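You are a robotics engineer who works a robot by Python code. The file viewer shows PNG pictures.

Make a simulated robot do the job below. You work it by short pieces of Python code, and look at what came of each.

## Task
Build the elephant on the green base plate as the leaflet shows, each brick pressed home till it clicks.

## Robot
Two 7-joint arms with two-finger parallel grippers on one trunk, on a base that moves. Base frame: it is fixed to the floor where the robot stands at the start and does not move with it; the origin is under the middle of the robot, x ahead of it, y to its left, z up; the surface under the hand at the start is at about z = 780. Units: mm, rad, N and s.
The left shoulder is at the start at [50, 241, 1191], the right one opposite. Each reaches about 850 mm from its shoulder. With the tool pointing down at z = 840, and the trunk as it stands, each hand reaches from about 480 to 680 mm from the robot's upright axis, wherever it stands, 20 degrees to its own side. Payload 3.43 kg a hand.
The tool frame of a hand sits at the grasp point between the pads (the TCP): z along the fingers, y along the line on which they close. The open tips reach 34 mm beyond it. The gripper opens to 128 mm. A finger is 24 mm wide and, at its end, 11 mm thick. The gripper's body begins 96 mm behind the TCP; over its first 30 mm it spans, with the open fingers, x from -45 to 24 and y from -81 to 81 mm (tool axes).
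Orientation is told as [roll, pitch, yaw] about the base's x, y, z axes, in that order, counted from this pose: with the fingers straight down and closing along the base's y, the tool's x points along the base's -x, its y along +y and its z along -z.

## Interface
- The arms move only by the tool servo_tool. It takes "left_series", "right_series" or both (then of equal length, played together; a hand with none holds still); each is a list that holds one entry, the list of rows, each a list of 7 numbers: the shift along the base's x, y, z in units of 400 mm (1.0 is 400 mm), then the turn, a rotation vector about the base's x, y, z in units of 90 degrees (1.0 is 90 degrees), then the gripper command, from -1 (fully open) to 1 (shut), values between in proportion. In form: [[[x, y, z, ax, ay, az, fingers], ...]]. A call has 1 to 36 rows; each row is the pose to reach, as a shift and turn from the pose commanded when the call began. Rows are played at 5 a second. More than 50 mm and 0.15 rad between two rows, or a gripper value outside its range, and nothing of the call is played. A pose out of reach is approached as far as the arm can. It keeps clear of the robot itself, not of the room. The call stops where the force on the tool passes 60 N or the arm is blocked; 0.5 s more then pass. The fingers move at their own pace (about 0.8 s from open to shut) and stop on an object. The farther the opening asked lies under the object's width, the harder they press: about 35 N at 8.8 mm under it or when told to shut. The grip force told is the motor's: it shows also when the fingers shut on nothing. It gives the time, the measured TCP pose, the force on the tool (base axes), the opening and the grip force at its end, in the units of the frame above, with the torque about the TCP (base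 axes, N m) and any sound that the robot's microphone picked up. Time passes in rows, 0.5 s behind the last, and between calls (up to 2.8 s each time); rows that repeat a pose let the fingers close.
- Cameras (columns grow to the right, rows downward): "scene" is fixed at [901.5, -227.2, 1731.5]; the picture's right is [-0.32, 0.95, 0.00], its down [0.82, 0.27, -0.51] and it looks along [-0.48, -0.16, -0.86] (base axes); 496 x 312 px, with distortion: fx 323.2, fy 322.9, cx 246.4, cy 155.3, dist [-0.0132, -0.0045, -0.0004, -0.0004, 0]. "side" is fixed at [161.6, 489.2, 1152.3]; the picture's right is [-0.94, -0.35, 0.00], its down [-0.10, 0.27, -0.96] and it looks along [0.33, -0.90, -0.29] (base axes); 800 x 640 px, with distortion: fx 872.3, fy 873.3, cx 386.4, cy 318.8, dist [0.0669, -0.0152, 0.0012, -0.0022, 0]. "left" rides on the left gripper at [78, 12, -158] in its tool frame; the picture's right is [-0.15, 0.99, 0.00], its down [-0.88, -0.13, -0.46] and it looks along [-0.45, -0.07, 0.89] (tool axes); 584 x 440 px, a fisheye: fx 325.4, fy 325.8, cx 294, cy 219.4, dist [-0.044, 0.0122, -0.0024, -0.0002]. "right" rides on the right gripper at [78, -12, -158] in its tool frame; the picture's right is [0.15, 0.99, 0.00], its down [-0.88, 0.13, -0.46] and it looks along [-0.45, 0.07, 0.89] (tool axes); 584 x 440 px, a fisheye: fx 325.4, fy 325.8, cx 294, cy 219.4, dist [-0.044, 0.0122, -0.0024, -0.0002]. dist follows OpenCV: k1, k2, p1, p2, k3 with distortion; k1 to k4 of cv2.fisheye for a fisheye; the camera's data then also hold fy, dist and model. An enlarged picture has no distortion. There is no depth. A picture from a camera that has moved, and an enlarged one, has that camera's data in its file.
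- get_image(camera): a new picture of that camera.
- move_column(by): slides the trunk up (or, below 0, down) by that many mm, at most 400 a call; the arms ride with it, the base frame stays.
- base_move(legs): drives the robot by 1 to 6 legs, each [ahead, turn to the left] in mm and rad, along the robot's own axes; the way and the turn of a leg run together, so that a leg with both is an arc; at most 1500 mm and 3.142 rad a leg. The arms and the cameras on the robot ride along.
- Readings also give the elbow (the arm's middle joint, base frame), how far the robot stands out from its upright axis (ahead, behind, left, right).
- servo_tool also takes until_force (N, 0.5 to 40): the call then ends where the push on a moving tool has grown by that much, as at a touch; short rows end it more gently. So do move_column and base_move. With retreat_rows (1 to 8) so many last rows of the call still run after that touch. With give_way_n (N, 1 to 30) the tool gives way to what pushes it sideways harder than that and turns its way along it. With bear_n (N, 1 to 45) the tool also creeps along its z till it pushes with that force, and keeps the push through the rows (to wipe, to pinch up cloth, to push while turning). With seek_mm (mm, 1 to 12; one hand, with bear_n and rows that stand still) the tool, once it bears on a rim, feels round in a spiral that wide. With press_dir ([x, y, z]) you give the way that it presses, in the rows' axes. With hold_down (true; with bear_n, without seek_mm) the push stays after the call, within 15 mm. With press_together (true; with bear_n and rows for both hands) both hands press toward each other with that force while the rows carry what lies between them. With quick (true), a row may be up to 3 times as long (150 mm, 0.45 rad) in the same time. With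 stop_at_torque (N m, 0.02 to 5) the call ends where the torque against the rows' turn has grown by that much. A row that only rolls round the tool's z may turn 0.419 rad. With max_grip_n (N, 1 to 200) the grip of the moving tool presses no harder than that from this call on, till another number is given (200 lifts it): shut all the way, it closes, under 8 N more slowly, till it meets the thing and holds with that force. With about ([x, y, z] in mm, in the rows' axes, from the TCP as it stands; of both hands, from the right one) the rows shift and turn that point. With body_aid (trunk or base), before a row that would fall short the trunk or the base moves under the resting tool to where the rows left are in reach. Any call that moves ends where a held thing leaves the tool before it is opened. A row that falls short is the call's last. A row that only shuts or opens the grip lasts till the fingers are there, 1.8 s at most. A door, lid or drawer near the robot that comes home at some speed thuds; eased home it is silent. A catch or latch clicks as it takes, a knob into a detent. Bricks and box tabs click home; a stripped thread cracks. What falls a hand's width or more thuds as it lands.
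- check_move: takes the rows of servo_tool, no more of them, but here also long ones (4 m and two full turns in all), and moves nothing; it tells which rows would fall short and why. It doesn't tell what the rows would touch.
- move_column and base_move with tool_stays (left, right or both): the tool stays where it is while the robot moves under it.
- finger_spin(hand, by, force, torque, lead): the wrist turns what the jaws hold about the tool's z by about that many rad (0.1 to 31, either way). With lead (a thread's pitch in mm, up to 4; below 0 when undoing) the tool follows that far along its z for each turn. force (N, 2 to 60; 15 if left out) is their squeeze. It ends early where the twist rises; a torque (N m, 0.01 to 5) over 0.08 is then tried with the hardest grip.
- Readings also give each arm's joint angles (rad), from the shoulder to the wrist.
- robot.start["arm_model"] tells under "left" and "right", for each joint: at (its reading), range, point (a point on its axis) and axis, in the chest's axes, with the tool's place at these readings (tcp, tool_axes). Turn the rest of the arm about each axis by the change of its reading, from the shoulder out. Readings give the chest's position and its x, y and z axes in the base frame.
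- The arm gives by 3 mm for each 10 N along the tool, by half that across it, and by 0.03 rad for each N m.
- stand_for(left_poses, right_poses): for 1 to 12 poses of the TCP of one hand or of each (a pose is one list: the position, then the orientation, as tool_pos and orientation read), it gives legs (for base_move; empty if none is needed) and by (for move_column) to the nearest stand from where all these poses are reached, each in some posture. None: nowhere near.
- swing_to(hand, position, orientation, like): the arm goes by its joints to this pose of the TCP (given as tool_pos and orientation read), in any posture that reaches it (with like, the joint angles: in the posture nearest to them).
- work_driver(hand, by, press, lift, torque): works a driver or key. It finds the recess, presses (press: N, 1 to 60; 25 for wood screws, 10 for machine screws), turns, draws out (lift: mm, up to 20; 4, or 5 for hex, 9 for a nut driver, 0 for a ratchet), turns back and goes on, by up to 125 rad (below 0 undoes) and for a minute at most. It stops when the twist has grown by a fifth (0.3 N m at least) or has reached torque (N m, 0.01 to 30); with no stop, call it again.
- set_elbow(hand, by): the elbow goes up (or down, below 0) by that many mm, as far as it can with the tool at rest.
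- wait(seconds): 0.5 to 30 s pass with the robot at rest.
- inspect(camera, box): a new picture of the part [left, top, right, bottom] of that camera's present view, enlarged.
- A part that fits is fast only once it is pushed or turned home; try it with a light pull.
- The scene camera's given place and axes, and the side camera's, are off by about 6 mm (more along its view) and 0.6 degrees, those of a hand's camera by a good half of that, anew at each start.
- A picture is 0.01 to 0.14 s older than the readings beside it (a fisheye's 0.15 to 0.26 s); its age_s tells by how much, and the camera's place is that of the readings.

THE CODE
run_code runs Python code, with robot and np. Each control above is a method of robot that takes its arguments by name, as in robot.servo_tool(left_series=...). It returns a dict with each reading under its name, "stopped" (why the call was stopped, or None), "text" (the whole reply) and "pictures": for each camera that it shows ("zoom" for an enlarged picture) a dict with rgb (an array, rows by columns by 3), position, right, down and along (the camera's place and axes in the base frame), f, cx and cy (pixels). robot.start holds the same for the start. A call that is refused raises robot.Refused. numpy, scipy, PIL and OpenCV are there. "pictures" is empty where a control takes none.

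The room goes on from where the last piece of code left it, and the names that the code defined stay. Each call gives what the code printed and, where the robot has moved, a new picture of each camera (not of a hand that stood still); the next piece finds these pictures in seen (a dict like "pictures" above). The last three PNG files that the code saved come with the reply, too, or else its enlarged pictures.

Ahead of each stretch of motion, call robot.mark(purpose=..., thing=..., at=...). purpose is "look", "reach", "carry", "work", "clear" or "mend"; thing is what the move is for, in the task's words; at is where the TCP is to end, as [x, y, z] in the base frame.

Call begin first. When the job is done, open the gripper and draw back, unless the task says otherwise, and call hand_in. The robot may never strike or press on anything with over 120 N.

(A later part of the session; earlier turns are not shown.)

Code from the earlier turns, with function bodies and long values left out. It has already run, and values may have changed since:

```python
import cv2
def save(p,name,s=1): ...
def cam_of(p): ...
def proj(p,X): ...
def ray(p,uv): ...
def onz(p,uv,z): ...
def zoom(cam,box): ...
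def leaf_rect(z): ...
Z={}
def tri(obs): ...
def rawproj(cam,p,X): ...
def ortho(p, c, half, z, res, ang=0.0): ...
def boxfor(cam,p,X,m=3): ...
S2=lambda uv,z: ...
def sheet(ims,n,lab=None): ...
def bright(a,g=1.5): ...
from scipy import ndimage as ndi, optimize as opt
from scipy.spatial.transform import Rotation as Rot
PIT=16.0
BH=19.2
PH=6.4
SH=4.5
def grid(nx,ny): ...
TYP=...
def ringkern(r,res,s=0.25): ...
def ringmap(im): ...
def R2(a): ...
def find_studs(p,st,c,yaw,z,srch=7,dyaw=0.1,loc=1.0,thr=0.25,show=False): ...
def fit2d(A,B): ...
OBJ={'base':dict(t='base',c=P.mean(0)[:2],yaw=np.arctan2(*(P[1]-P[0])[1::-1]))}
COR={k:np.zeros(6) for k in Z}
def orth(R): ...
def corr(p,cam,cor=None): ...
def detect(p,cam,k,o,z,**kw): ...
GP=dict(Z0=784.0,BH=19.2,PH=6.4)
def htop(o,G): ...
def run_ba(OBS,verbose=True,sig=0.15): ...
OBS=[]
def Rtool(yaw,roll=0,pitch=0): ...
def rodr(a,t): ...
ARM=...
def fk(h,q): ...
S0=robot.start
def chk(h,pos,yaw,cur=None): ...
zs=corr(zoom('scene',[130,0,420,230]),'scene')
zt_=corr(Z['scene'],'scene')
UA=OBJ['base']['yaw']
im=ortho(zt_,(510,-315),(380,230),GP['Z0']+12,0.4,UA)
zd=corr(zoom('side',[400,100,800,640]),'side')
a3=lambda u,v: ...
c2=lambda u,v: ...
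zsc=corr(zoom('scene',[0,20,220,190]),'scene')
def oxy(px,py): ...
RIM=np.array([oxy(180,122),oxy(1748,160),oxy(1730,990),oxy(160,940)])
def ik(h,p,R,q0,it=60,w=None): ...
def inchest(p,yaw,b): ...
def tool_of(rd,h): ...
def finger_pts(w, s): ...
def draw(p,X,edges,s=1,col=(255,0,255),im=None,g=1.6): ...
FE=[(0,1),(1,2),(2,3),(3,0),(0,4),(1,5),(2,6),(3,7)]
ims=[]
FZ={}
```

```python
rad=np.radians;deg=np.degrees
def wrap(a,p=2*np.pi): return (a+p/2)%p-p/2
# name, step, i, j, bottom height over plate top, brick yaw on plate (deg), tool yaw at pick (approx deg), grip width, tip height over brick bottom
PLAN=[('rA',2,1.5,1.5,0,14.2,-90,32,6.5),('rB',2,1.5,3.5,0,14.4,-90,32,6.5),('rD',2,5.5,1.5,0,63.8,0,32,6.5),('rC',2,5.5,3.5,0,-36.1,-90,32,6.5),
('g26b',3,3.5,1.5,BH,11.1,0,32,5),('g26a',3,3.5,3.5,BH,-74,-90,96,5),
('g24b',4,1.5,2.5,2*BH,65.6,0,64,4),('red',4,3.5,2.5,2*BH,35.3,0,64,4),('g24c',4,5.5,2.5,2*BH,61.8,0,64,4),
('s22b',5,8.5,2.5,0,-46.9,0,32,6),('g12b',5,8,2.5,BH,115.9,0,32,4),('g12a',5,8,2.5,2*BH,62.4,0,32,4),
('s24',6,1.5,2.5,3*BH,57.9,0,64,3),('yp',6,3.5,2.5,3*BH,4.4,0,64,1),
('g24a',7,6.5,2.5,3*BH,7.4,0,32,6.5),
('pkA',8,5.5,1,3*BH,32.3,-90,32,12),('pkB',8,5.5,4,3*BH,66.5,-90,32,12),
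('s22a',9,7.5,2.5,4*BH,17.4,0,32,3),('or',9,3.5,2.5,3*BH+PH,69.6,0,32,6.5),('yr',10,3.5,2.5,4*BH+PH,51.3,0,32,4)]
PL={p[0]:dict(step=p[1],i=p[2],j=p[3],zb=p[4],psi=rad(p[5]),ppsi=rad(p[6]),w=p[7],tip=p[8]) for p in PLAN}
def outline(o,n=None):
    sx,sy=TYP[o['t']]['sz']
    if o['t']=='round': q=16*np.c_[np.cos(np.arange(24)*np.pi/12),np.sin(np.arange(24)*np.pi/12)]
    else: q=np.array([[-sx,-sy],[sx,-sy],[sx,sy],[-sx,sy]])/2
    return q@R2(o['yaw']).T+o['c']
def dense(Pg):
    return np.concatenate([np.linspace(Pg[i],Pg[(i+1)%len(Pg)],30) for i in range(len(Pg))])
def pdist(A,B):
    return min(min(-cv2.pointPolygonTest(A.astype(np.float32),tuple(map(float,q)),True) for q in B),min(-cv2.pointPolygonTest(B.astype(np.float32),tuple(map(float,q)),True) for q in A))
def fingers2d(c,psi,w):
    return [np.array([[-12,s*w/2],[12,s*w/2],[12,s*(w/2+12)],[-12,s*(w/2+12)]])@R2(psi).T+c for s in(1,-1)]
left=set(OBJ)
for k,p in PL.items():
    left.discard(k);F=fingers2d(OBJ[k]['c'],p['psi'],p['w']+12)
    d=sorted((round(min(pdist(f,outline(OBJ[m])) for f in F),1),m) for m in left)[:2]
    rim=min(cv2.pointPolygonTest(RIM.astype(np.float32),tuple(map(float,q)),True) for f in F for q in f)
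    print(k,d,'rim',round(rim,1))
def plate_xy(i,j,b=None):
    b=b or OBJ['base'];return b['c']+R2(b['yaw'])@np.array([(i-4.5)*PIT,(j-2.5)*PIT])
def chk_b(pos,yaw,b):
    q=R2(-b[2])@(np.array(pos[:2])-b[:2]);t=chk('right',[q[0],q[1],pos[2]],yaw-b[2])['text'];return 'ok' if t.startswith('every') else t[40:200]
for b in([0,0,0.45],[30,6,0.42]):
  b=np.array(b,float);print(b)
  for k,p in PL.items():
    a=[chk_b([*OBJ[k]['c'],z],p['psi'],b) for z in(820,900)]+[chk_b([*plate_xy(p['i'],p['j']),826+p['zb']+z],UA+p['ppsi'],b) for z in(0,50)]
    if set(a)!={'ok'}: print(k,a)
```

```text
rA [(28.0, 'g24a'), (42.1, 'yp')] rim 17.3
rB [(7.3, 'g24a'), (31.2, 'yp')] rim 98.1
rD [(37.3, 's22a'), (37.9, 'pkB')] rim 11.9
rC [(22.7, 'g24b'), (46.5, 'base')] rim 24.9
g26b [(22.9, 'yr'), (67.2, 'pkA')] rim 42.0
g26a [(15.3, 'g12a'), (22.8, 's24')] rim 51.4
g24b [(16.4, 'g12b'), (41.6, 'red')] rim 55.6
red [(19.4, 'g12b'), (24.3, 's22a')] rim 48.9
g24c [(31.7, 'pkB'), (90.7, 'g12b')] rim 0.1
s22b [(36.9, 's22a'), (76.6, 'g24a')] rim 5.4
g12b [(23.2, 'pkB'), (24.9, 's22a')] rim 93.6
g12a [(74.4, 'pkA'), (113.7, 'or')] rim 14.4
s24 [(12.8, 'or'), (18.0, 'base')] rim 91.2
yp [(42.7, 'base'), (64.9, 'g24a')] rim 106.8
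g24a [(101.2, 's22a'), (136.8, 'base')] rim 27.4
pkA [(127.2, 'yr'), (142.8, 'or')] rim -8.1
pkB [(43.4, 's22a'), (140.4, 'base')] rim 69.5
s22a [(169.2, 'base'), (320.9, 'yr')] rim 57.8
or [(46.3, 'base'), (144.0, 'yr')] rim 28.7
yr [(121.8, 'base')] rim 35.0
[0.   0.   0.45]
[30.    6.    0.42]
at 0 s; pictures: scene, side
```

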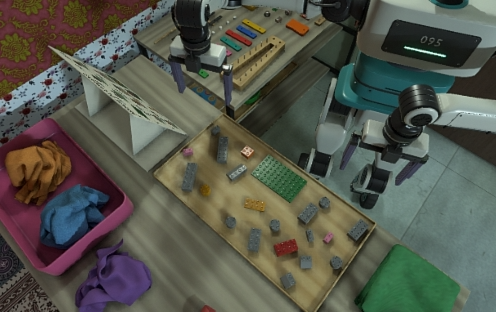

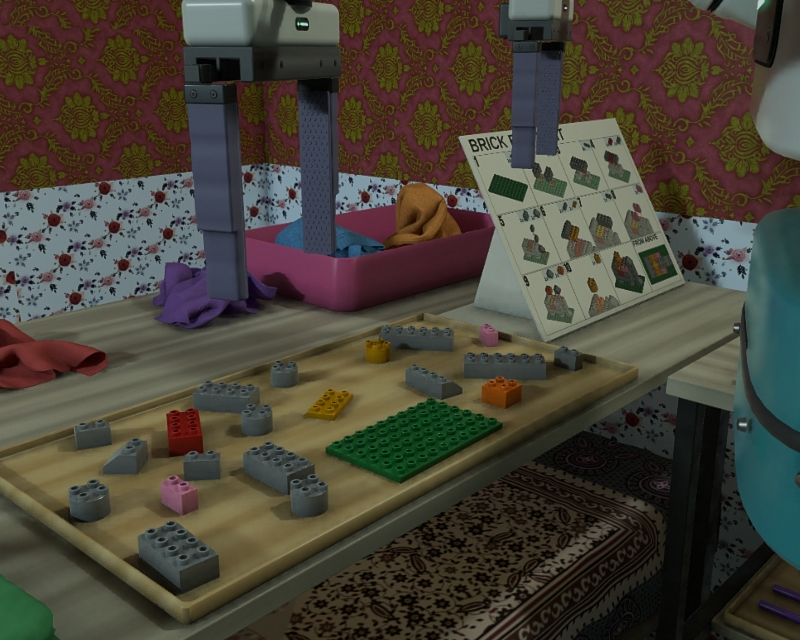

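```python
z1=corr(zoom('scene',[270,0,496,215]),'scene');save(bright(z1['rgb'],1.8),'a.png',3)
z2=corr(zoom('right',[300,0,584,120]),'right');save(bright(z2['rgb'],1.8),'b.png',2)
z3=corr(zoom('left',[0,0,330,90]),'left');save(bright(z3['rgb'],1.8),'c.png',2)
poses=[]
for k in('s22b','rD','g24c','pkA','g12a','g26b'): poses.append([*OBJ[k]['c'],820,0,0,PL[k]['psi']])
poses.append([393,-318,826,0,0,UA-np.pi/2]);poses.append([405,-288,950,0,0,UA])
print(robot.stand_for(right_poses=[[float(v) for v in p] for p in poses]))
```

```text
{'stopped': None, 'text': 'legs: [[0.0, 0.464], [167.7, 0.0], [0.0, -0.202]]\nby: -200.0', 'legs': [[0.0, 0.464], [167.7, 0.0], [0.0, -0.202]], 'by': -200.0, 'pictures': {}}
at 0 s; pictures: scene, side, a.png, b.png, c.png
```

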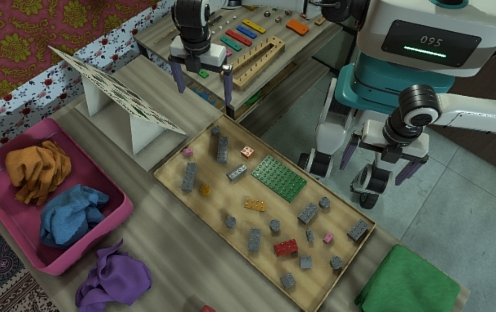

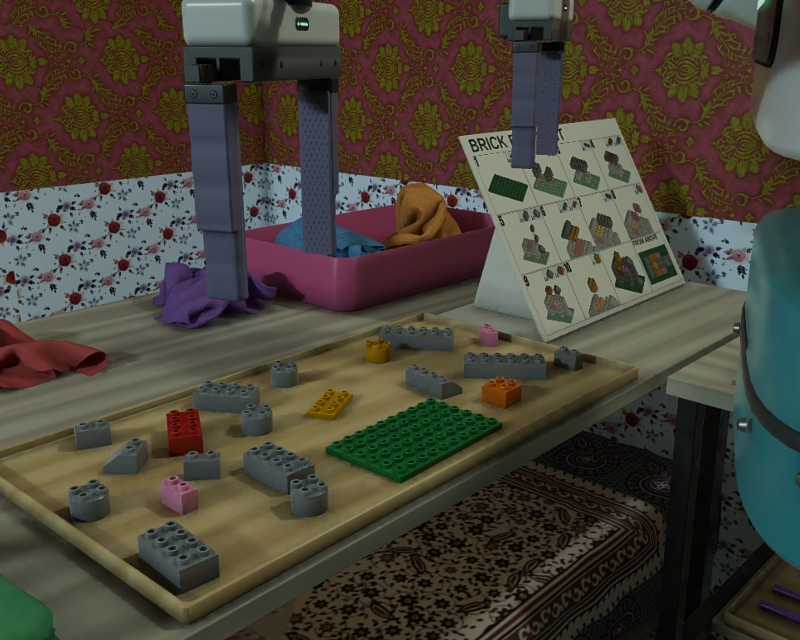

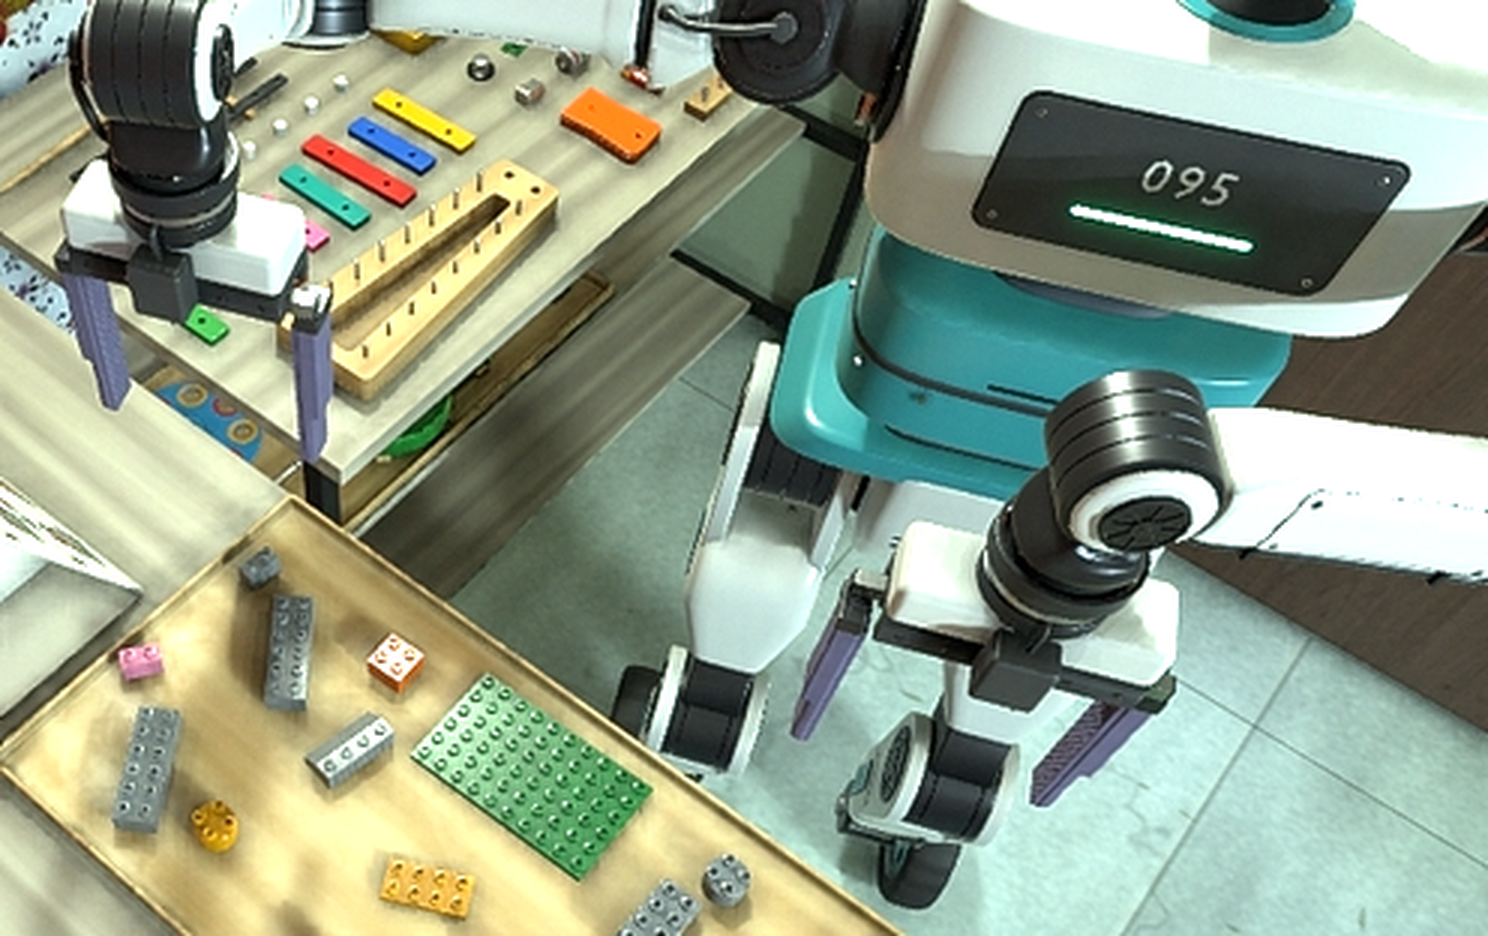

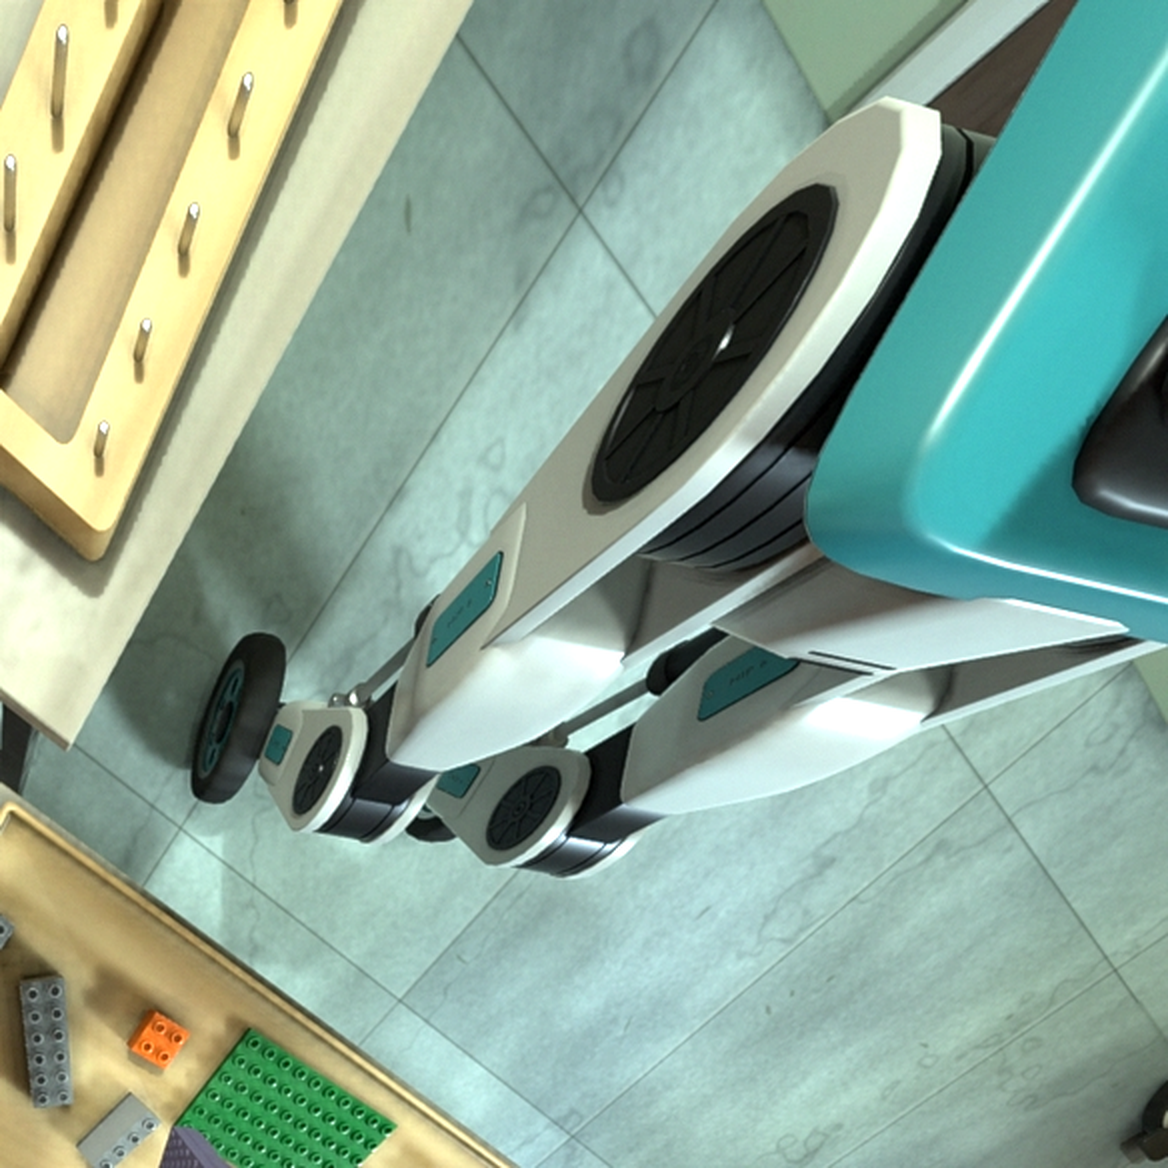

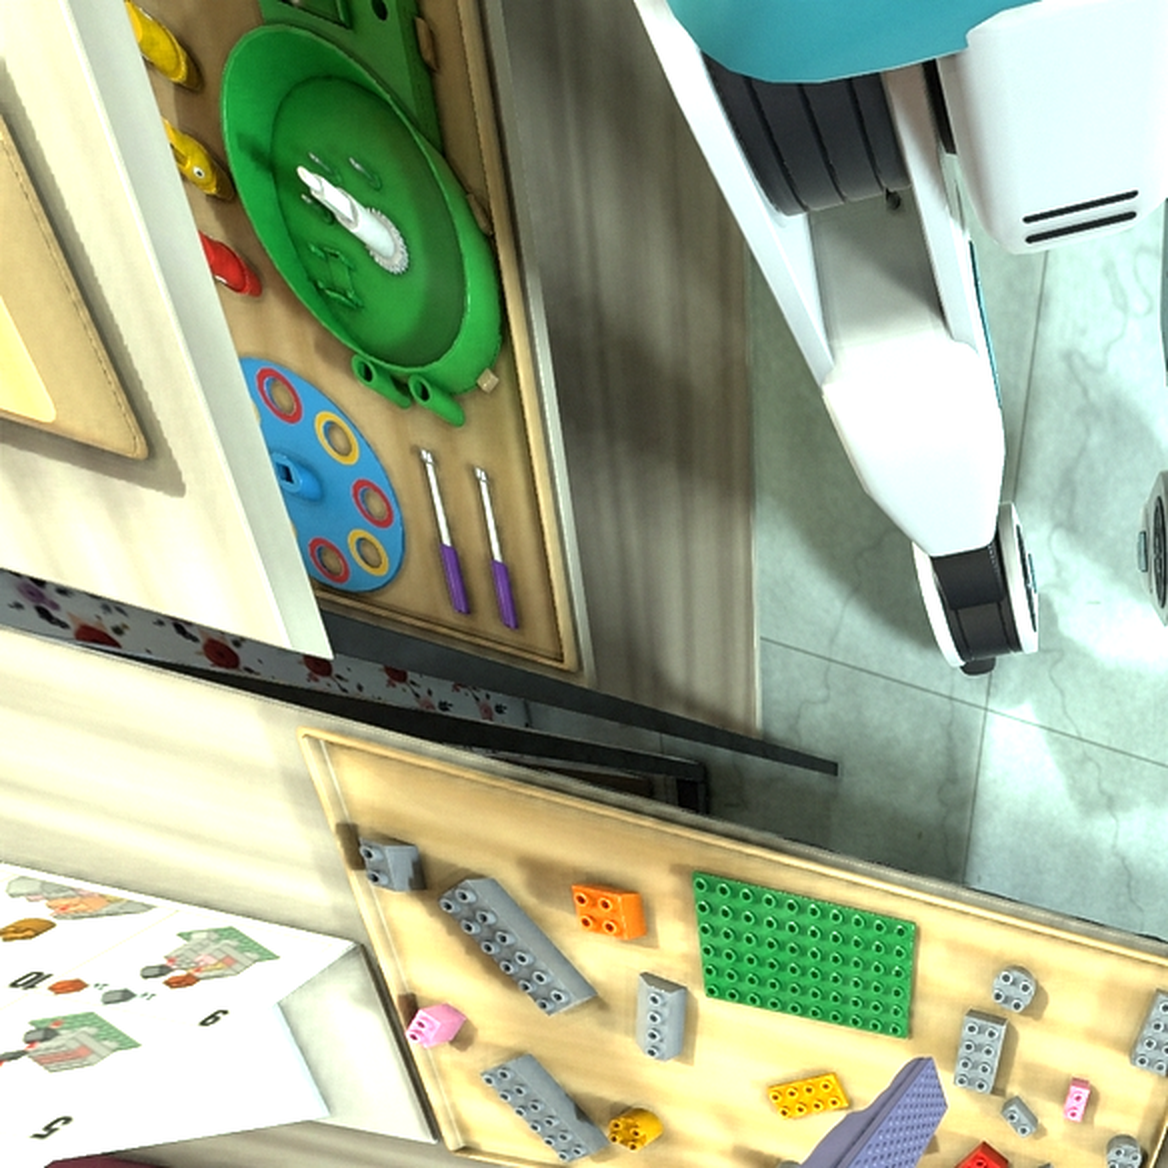

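```python
robot.mark(purpose='reach',thing='grey round brick (first leg)',at=[548,-322,1068])
RD=robot.base_move(legs=[[0,0.45]])
print(RD['text'])
```

```text
time_s: 2.0
left_tool_pos: [414.2, 149.8, 1040.8]
left_orientation: [-0.001, -0.002, 0.455]
left_ft_force: [-0.1, 0.8, -0.1]
left_torque: [-0.01, 0.03, 0.01]
left_gripper_width: 128.2
left_grasp_force: 0.0
left_joint angles: [1.77, 0.061, -1.545, 1.407, -1.381, 1.641, -1.787]
left_elbow: [214.7, 370.1, 1253.7]
right_tool_pos: [547.3, -318.9, 1066.9]
right_orientation: [0.001, 0.002, 0.454]
right_ft_force: [0.2, 0.2, 0.6]
right_torque: [0.02, -0.01, 0.01]
right_gripper_width: 128.2
right_grasp_force: 0.0
right_joint angles: [0.499, 1.496, -0.077, 1.709, 1.56, -1.998, 0.157]
right_elbow: [311.0, -462.1, 1179.8]
trunk travel left (down, up): [-362.0, 39.0]
robot x, y, heading: [-1.2, 3.7, 0.454]
stands out: [483.0, 280.0, 299.0, 608.0]
chest position: [0.7, 0.5, 1191.1]
chest axes: [[0.8989, 0.4383, -0.0001], [-0.4383, 0.8989, -0.0001], [0.0, 0.0002, 1.0]]
at 2 s; pictures: scene, right, left, side
```

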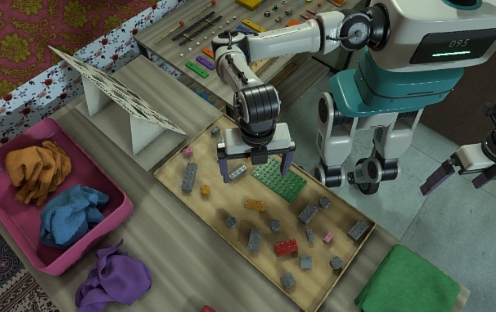

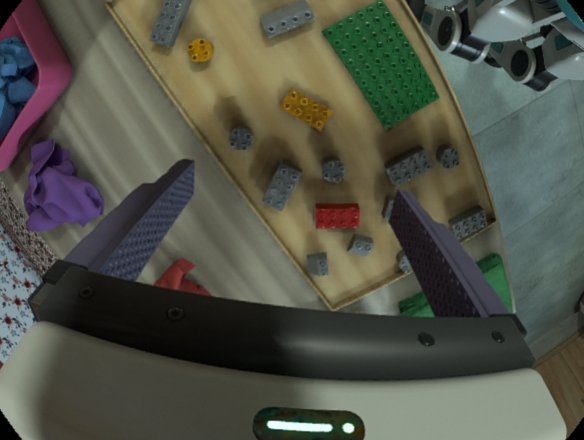

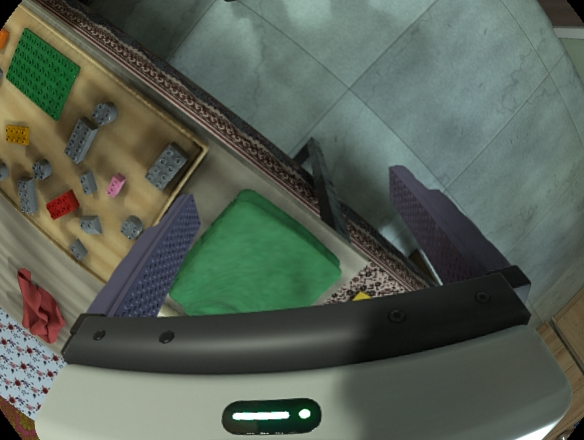

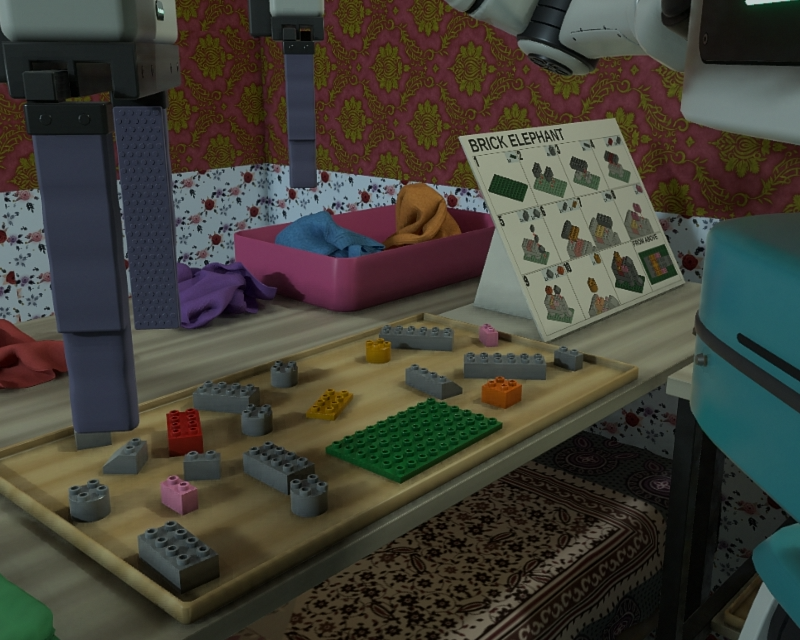

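```python
def campose(cam):
    if cam in('scene','side'): return Z[cam]
    return robot.get_image(camera=cam)['pictures'][cam]
def objpts(o,z0,z1,m=8):
    q=outline(o);q=o['c']+(q-o['c'])*(1+m/np.linalg.norm(q-o['c'],axis=1,keepdims=True))
    return np.r_[np.c_[q,np.full(len(q),z0)],np.c_[q,np.full(len(q),z1)]]
def tile(cam,pp,X,m=2):
    pc_=corr(pp,cam);R,c,_,_,_=cam_of(pc_)
    q=(X-c)@R.T
    if (q[:,2]<0.3*np.linalg.norm(q,axis=1)).any(): return None
    b=boxfor(cam,pc_,X,m)
    if b[2]-b[0]<10 or b[3]-b[1]<10: return None
    try: return zoom(cam,b)
    except robot.Refused as e: return None
def add_view(cam,name,keys,srch=3):
    pp=campose(cam);n=0
    for k in keys:
        o=OBJ[k];z=htop(o,GP);t=tile(cam,pp,objpts(o,z-5,z))
        if t is None: continue
        d=detect(t,cam,k,o,z,srch=srch,dyaw=0.0,thr=0.6,loc=0.8)
        if d is not None and len(d['idx'])>=2:
            d['view']=name;OBS.append(d);n+=len(d['idx'])
    return n
print(add_view('right','right1',list(OBJ)),add_view('left','left1',list(OBJ)))
run_ba(OBS)
z=zoom('side',[490,125,623,231]);im,m=leaf_rect(z);save(bright(im[60:800,400:1800],1.6),'a.png')
```

```text
135 120
scene [-0.1  -0.31  0.08] [ 0.6 -8.1  1.3] sd [0.03 0.05 0.08] [1.3 1.2 1.4]
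side [ 0.26  0.   -0.26] [ 3.  -2.7  4.5] sd [0.01 0.09 0.03] [0.9 1.6 0.8]
left [-0.39 -0.32  0.07] [ 0.2 -2.1 -2.3] sd [0.04 0.05 0.09] [0.7 0.8 1.5]
right [-0.16  0.49  0.19] [ 1.1 -1.   3.8] sd [0.04 0.05 0.09] [0.6 1.1 1.5]
{'Z0': 784.79, 'BH': 19.2, 'PH': 6.41} [1.61 0.1  0.1 ]
base [ 408.19 -272.58] 68.59 sd [0.641 0.772 0.002]
left0 150 rms 0.05 max 0.22 [-0.04 -0.01  0.02  0.32  0.08 -0.16]
left1 120 rms 0.078 max 0.2 [ 0.02 -0.01 -0.01 -0.32 -0.1   0.15]
right0 135 rms 0.045 max 0.13 [ 0.03  0.03 -0.03 -0.18 -0.01 -0.12]
right1 135 rms 0.035 max 0.1 [-0.03 -0.01  0.04  0.19  0.    0.14]
scene0 158 rms 0.054 max 0.16 
side0 156 rms 0.033 max 0.13
at 2 s; pictures: a.png
```

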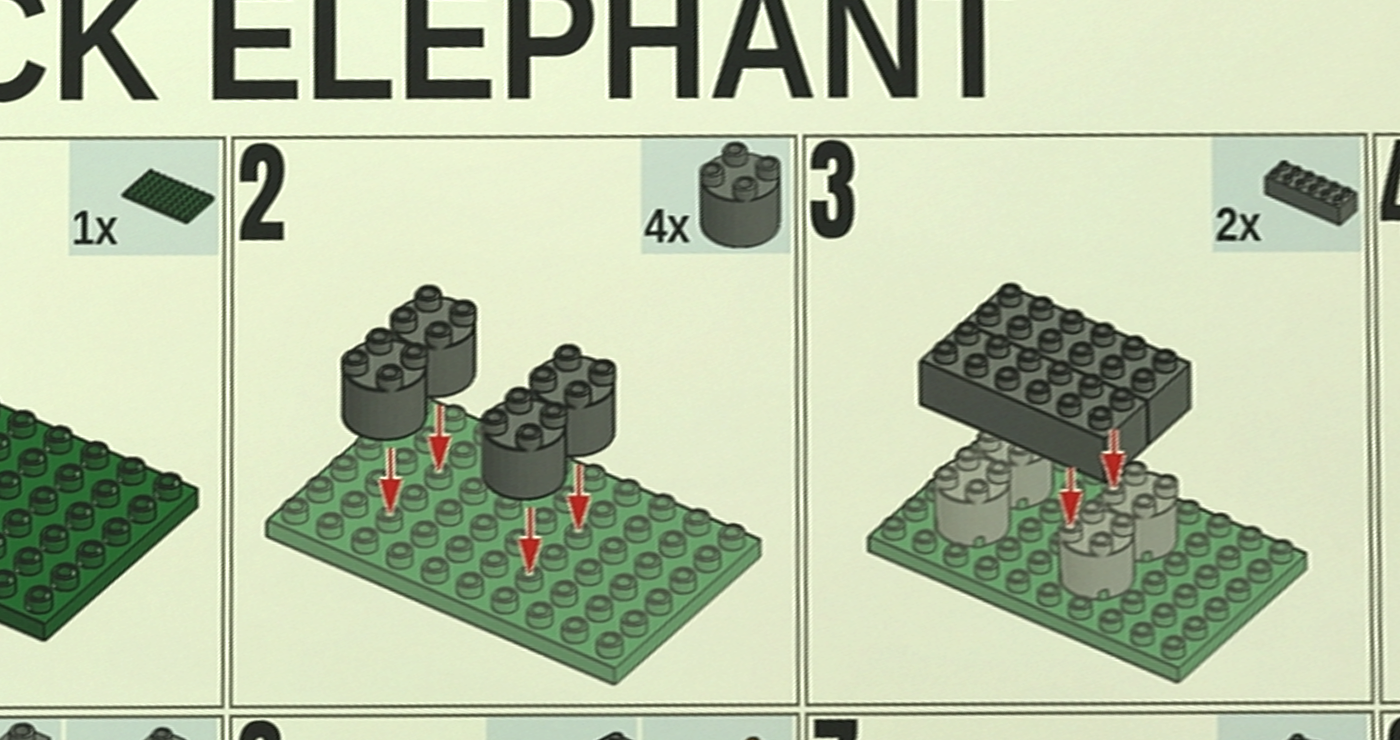

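```python
H='right'
def gcmd(w): return float(np.clip(1-2*w/128.0,-1,1))
def cur(): return tool_of(RD,H)
def yaw_of(R): return Rot.from_matrix(R@np.diag([-1.,1,-1])).as_euler('xyz')[2]
PLACED=[]
def target_of(k,b=None):
    b=b or OBJ['base'];p=PL[k]
    byaw=wrap(OBJ0[k]['yaw']-p['psi']+p['ppsi']+np.pi/4,2*np.pi);byaw=np.floor(byaw/(np.pi/2))*np.pi/2
    return dict(t=OBJ[k]['t'],c=plate_xy(p['i'],p['j'],b),yaw=b['yaw']+byaw,z=GP['Z0']+PH+p['zb'])
import copy
OBJ0=copy.deepcopy(OBJ);LOOSE=[k for k in PL]
def solids():
    S=[dict(OBJ[k],z=GP['Z0']) for k in LOOSE+['base']]+[target_of(k) for k in PLACED]
    return S
def heightmap(dil=7):
    Hm=np.full((900,800),GP['Z0'],np.float32);o=np.array([100,-750])
    cv2.polylines(Hm,[np.round(RIM-o).astype(np.int32)],True,float(GP['Z0']+11),5)
    for s in sorted(solids(),key=lambda s:s['z']+TYP[s['t']]['h']):
        cv2.fillPoly(Hm,[np.round(outline(s)-o).astype(np.int32)],float(s['z']+TYP[s['t']]['h']+SH))
    Hm=cv2.dilate(Hm,cv2.getStructuringElement(cv2.MORPH_ELLIPSE,(2*dil+1,2*dil+1)))
    return lambda X:Hm[np.clip(np.round(X[:,1]-o[1]).astype(int),0,899),np.clip(np.round(X[:,0]-o[0]).astype(int),0,799)]
def foot(w,held=None):
    X=[[x,s*(w/2+y),34] for x in(-12,0,12) for y in(0,6,12) for s in(1,-1)]
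    if held is not None:
        sx,sy=TYP[held['t']]['sz'];q=np.array([[x,y,0] for x in np.linspace(-sx/2,sx/2,9) for y in np.linspace(-sy/2,sy/2,5)])
        X=np.r_[X,q@held['R'].T+held['p']]
    return np.array(X,float)
def ease(t): t=np.clip(t,0,1);return 0.5-0.5*np.cos(np.pi*t)
def plan_path(p0,R0,p1,R1,w0,w1,held=None,zmin=None,marg=8,vl=44,vz=20):
    hm=heightmap();rv=Rot.from_matrix(R1@R0.T).as_rotvec();L=np.linalg.norm((p1-p0)[:2]);A=np.linalg.norm(rv)
    nl=max(3,int(np.ceil(max(L/vl,A/0.14)*np.pi/2)))
    def at(s):
        w=w0+(w1-w0)*min(1,max(0,(s-0.05)/0.6));return p0[:2]+(p1-p0)[:2]*s,Rot.from_rotvec(rv*s).as_matrix()@R0,w
    ss=np.linspace(0,1,81);need=[]
    for s in ss:
        xy,R,w=at(s);X=foot(w,held)@R.T;need.append((hm(X[:,:2]+xy)-X[:,2]).max()+marg)
    need=np.array(need);M=max(L,A*40,1e-3)
    zt=max(need.max()+6,p0[2],p1[2],zmin or 0)
    nu=int(np.ceil((zt-p0[2])/vz*np.pi/2))+1 if zt-p0[2]>0.5 else 0
    nd=int(np.ceil((zt-p1[2])/vz*np.pi/2))+2 if zt-p1[2]>0.5 else 0
    best=None
    for a in np.arange(0,nu+0.1,0.5):
        for e in np.arange(0,nd+0.1,0.5):
            N=int(np.ceil(a+nl+e));tu=max(nu,1e-6);td=max(nd,1e-6)
            if N<max(nu,nd): continue
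            if p0[2]>=zt-0.5: td=max(td,min(N,nl*0.8+e))
            if p1[2]>=zt-0.5: tu=max(tu,min(N,nl*0.6+a))
            f=lambda t,a=a,e=e,N=N,tu=tu,td=td:(ease((t-a)/(N-a-e)),p0[2]+(zt-p0[2])*ease(t/tu)-(zt-p1[2])*ease((t-N+td)/td))
            s,z=f(np.linspace(0,N,300));mv=(s*M>0.7)&((1-s)*M>1.0)
            if (z[mv]>=np.interp(s[mv],ss,need)).all() and (best is None or N<best[0]): best=(N,f)
    N,f=best;out=[]
    for t in range(1,N+1):
        s,z=f(t);xy,R,w=at(s);out.append((np.r_[xy,z],R,w))
    return out
def rows_of(path,p0,R0,g=None):
    return [[float(v) for v in(*((p-p0)/400),*(Rot.from_matrix(R@R0.T).as_rotvec()/(np.pi/2)),gcmd(w) if g is None else g)] for p,R,w in path]
def brief(r):
    t=[l for l in r['text'].split('\n') if not l.startswith(('left_','chest','trunk','robot x','stands','right_elbow'))];print(' | '.join(t))
def play(rows,check=True,**kw):
    global RD
    if check:
        t=robot.check_move(right_series=[rows])['text']
        if not t.startswith('every'): raise Exception(t)
    RD=robot.servo_tool(right_series=[rows],**kw);brief(RD);return RD
k='rA';p0,R0=cur()
p1=np.r_[OBJ[k]['c'],GP['Z0']+BH+SH+34+10];R1=Rtool(OBJ[k]['yaw'])
path=plan_path(p0,R0,p1,R1,128,46,vz=36)
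for p,R,w in path: print(p.round(0),round(yaw_of(R),2),round(w))
robot.mark(purpose='reach',thing='grey round brick (first leg)',at=[float(v) for v in np.r_[OBJ[k]['c'],826]])
play(rows_of(path,p0,R0));print(p1)
```

```text
[ 558. -328. 1063.] 0.42 109
[ 581. -350. 1053.] 0.33 51
[ 600. -367. 1035.] 0.26 46
[ 602. -369. 1013.] 0.25 46
[ 602. -369.  987.] 0.25 46
[ 602. -369.  960.] 0.25 46
[ 602. -369.  932.] 0.25 46
[ 602. -369.  906.] 0.25 46
[ 602. -369.  884.] 0.25 46
[ 602. -369.  867.] 0.25 46
[ 602. -369.  856.] 0.25 46
[ 602. -369.  852.] 0.25 46
time_s: 4.7 | right_tool_pos: [603.6, -370.2, 852.6] | right_orientation: [-0.003, -0.002, 0.247] | right_ft_force: [-0.8, -0.5, -1.0] | right_torque: [0.0, -0.02, -0.01] | right_gripper_width: 45.4 | right_grasp_force: 0.1 | right_joint angles: [0.365, 1.403, -0.504, 1.386, 1.438, -1.408, 0.103] | right joints allow a turn about the tool's z of: [2.967, -2.967]
[ 602.27944144 -369.25566848  852.48677067]
at 5 s; pictures: scene, right, side
```

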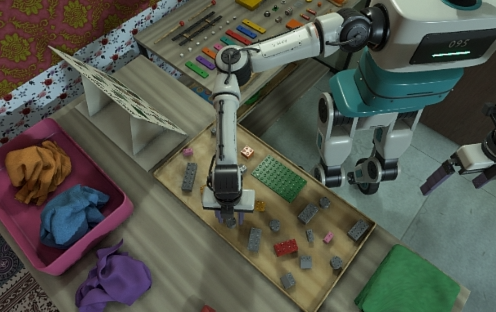

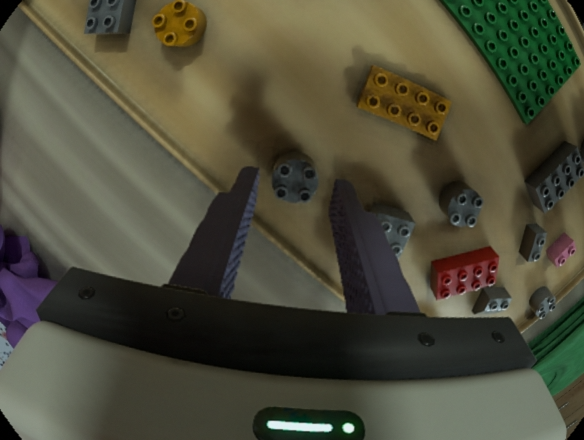

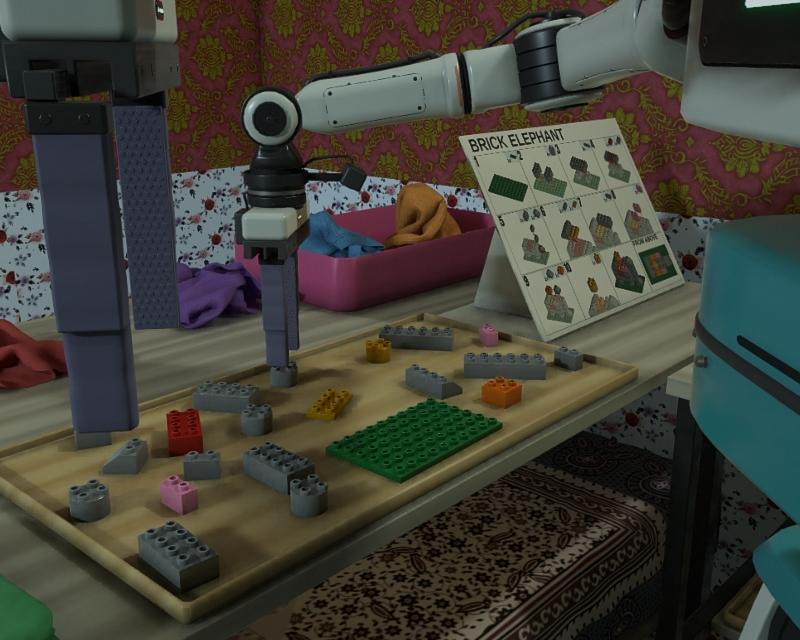

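```python
print(add_view('right','right2',list(OBJ)))
import inspect as _i
run_ba(OBS)
def show_fingers(fn='a.png',cams=('side','right'),extra=None):
    ims=[];p,R=cur()
    for cam in cams:
        pp=campose(cam);Xs=[finger_pts(RD['right_gripper_width'],s)@R.T+p for s in(1,-1)]
        z=corr(tile(cam,pp,np.r_[Xs[0],Xs[1],Xs[0]-[0,0,25]],8),cam);s=900/z['rgb'].shape[0];im=None
        for X in Xs: im=draw(z,X,FE,s,im=im,g=2.0)
        ims.append(im)
    save(sheet(ims,len(ims)),fn)
show_fingers()
```

```text
82
scene [-0.08 -0.33  0.04] [-0.2 -8.8  1.8] sd [0.03 0.04 0.06] [1.1 1.2 1.4]
side [ 0.25 -0.04 -0.27] [ 3.  -2.5  5.2] sd [0.01 0.07 0.02] [0.7 1.5 0.8]
left [-0.39 -0.29  0.04] [-0.3 -2.5 -2. ] sd [0.04 0.05 0.07] [0.7 0.8 1.5]
right [-0.19  0.46  0.14] [ 0.5 -0.4  3.5] sd [0.03 0.04 0.07] [0.6 1.  1.5]
{'Z0': 784.45, 'BH': 19.2, 'PH': 6.41} [1.61 0.1  0.1 ]
base [ 407.83 -273.25] 68.55 sd [0.599 0.692 0.001]
left0 150 rms 0.05 max 0.2 [-0.04 -0.01  0.02  0.29  0.11 -0.15]
left1 120 rms 0.076 max 0.19 [ 0.02 -0.01 -0.02 -0.29 -0.14  0.14]
right0 135 rms 0.065 max 0.16 [-0.02  0.07 -0.01 -0.21 -0.58 -0.01]
right1 135 rms 0.044 max 0.15 [-0.09  0.    0.04  0.16 -0.68  0.49]
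right2 82 rms 0.054 max 0.14 [ 0.11 -0.05 -0.02  0.06  1.25 -0.46]
scene0 158 rms 0.062 max 0.17 
side0 156 rms 0.037 max 0.14
at 5 s; pictures: none, as the robot has not moved
```

View /workdir/runs/start0/a.png

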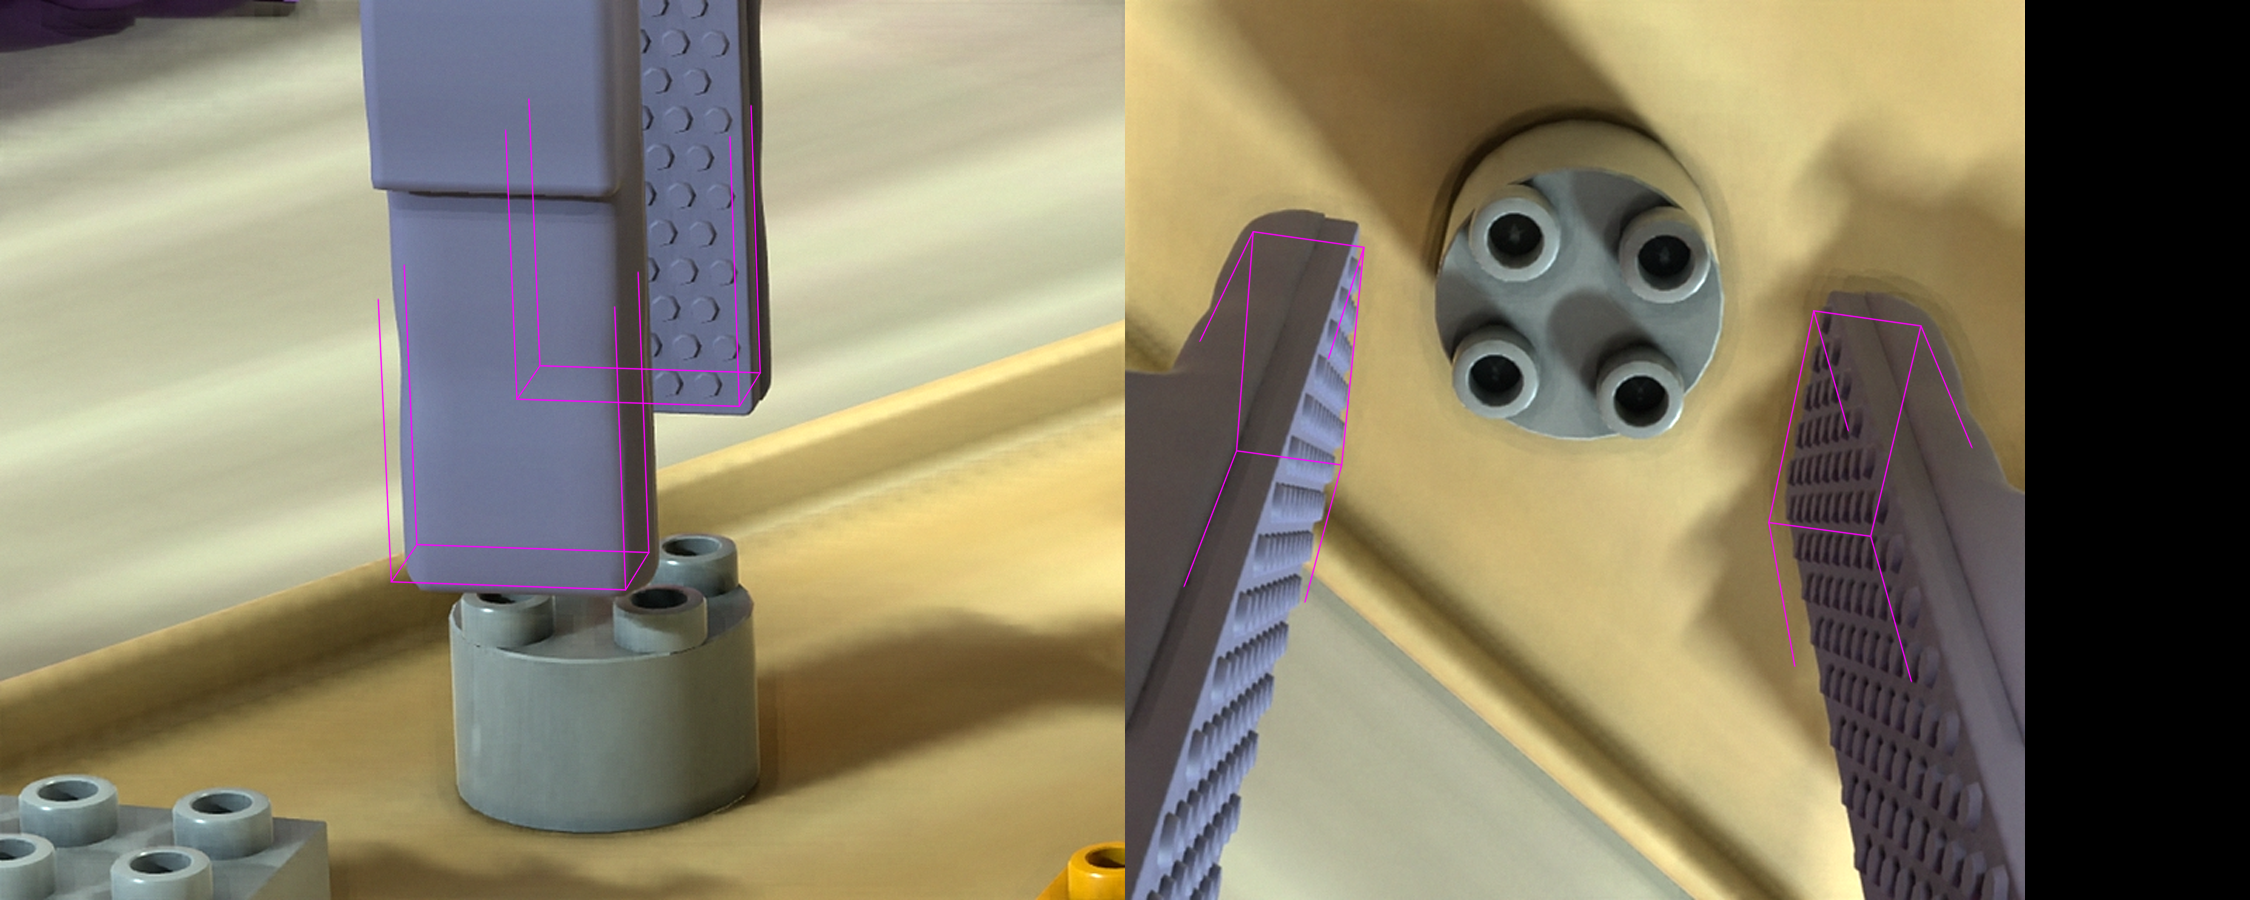

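```python
# finger corners in the hand camera (enlarged pictures), as normalised image points
p,R=cur();pp=campose('right')
Xs=[finger_pts(RD['right_gripper_width'],s)@R.T+p for s in(1,-1)]
zc=tile('right',pp,np.r_[Xs[0],Xs[1],Xs[0]-[0,0,25]],8)
def nrm(z,uv,s): return ((np.array(uv)+0.5)/s-0.5-[z['cx'],z['cy']])/z['f']
FO=[(nrm(FZ['right','right',1],(269,101),640/584),1,1,128.2),(nrm(FZ['right','right',1],(199,342),640/584),-1,1,128.2),
(nrm(FZ['right','right',-1],(472,123),640/584),1,-1,128.2),(nrm(FZ['right','right',-1],(474,384),640/584),-1,-1,128.2),
(nrm(zc,(233,221),900/584),1,-1,45.4),(nrm(zc,(704,293),900/584),1,1,45.4),(nrm(zc,(660,495),900/584),-1,1,45.4)]
p0_,R0_=tool_of(S0,'right')
RCT=orth(np.array([Z['right']['right'],Z['right']['down'],Z['right']['along']]))@R0_   # tool -> nominal camera
CT=R0_.T@(Z['right']['position']-p0_);print(RCT.round(4),CT.round(2))
print((orth(np.array([pp['right'],pp['down'],pp['along']]))@R).round(4),(R.T@(pp['position']-p)).round(2))
def fres(x):
    Rr=Rot.from_rotvec(COR['right'][:3]).as_matrix()@RCT;c=CT+RCT.T@x[:3];out=[]
    for n,sx,sy,w in FO:
        q=Rr@(np.array([sx*x[3],sy*(w/2+x[4]),34])-c);out+=list((q[:2]/q[2]-n)*q[2])
    return np.array(out)
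s=opt.least_squares(fres,[0,0,3,12,0.5]);print(s.x.round(2),s.fun.round(2))
MOUNT_T=s.x[:3].copy()
```

```text
[[ 1.486e-01  9.889e-01 -7.000e-04]
 [-8.810e-01  1.321e-01 -4.544e-01]
 [-4.492e-01  6.810e-02  8.908e-01]] [  77.82  -10.56 -157.18]
[[ 1.453e-01  9.894e-01 -3.000e-04]
 [-8.818e-01  1.294e-01 -4.534e-01]
 [-4.486e-01  6.610e-02  8.913e-01]] [  78.53  -10.5  -157.93]
[-0.21  1.56  2.3  11.65  1.16] [ 0.29 -0.01 -0.31 -0.03  0.14  0.03 -0.13 -0.35  0.    0.22  0.06 -0.14
 -0.06  0.28]
at 5 s; pictures: 360_zoom.png
```

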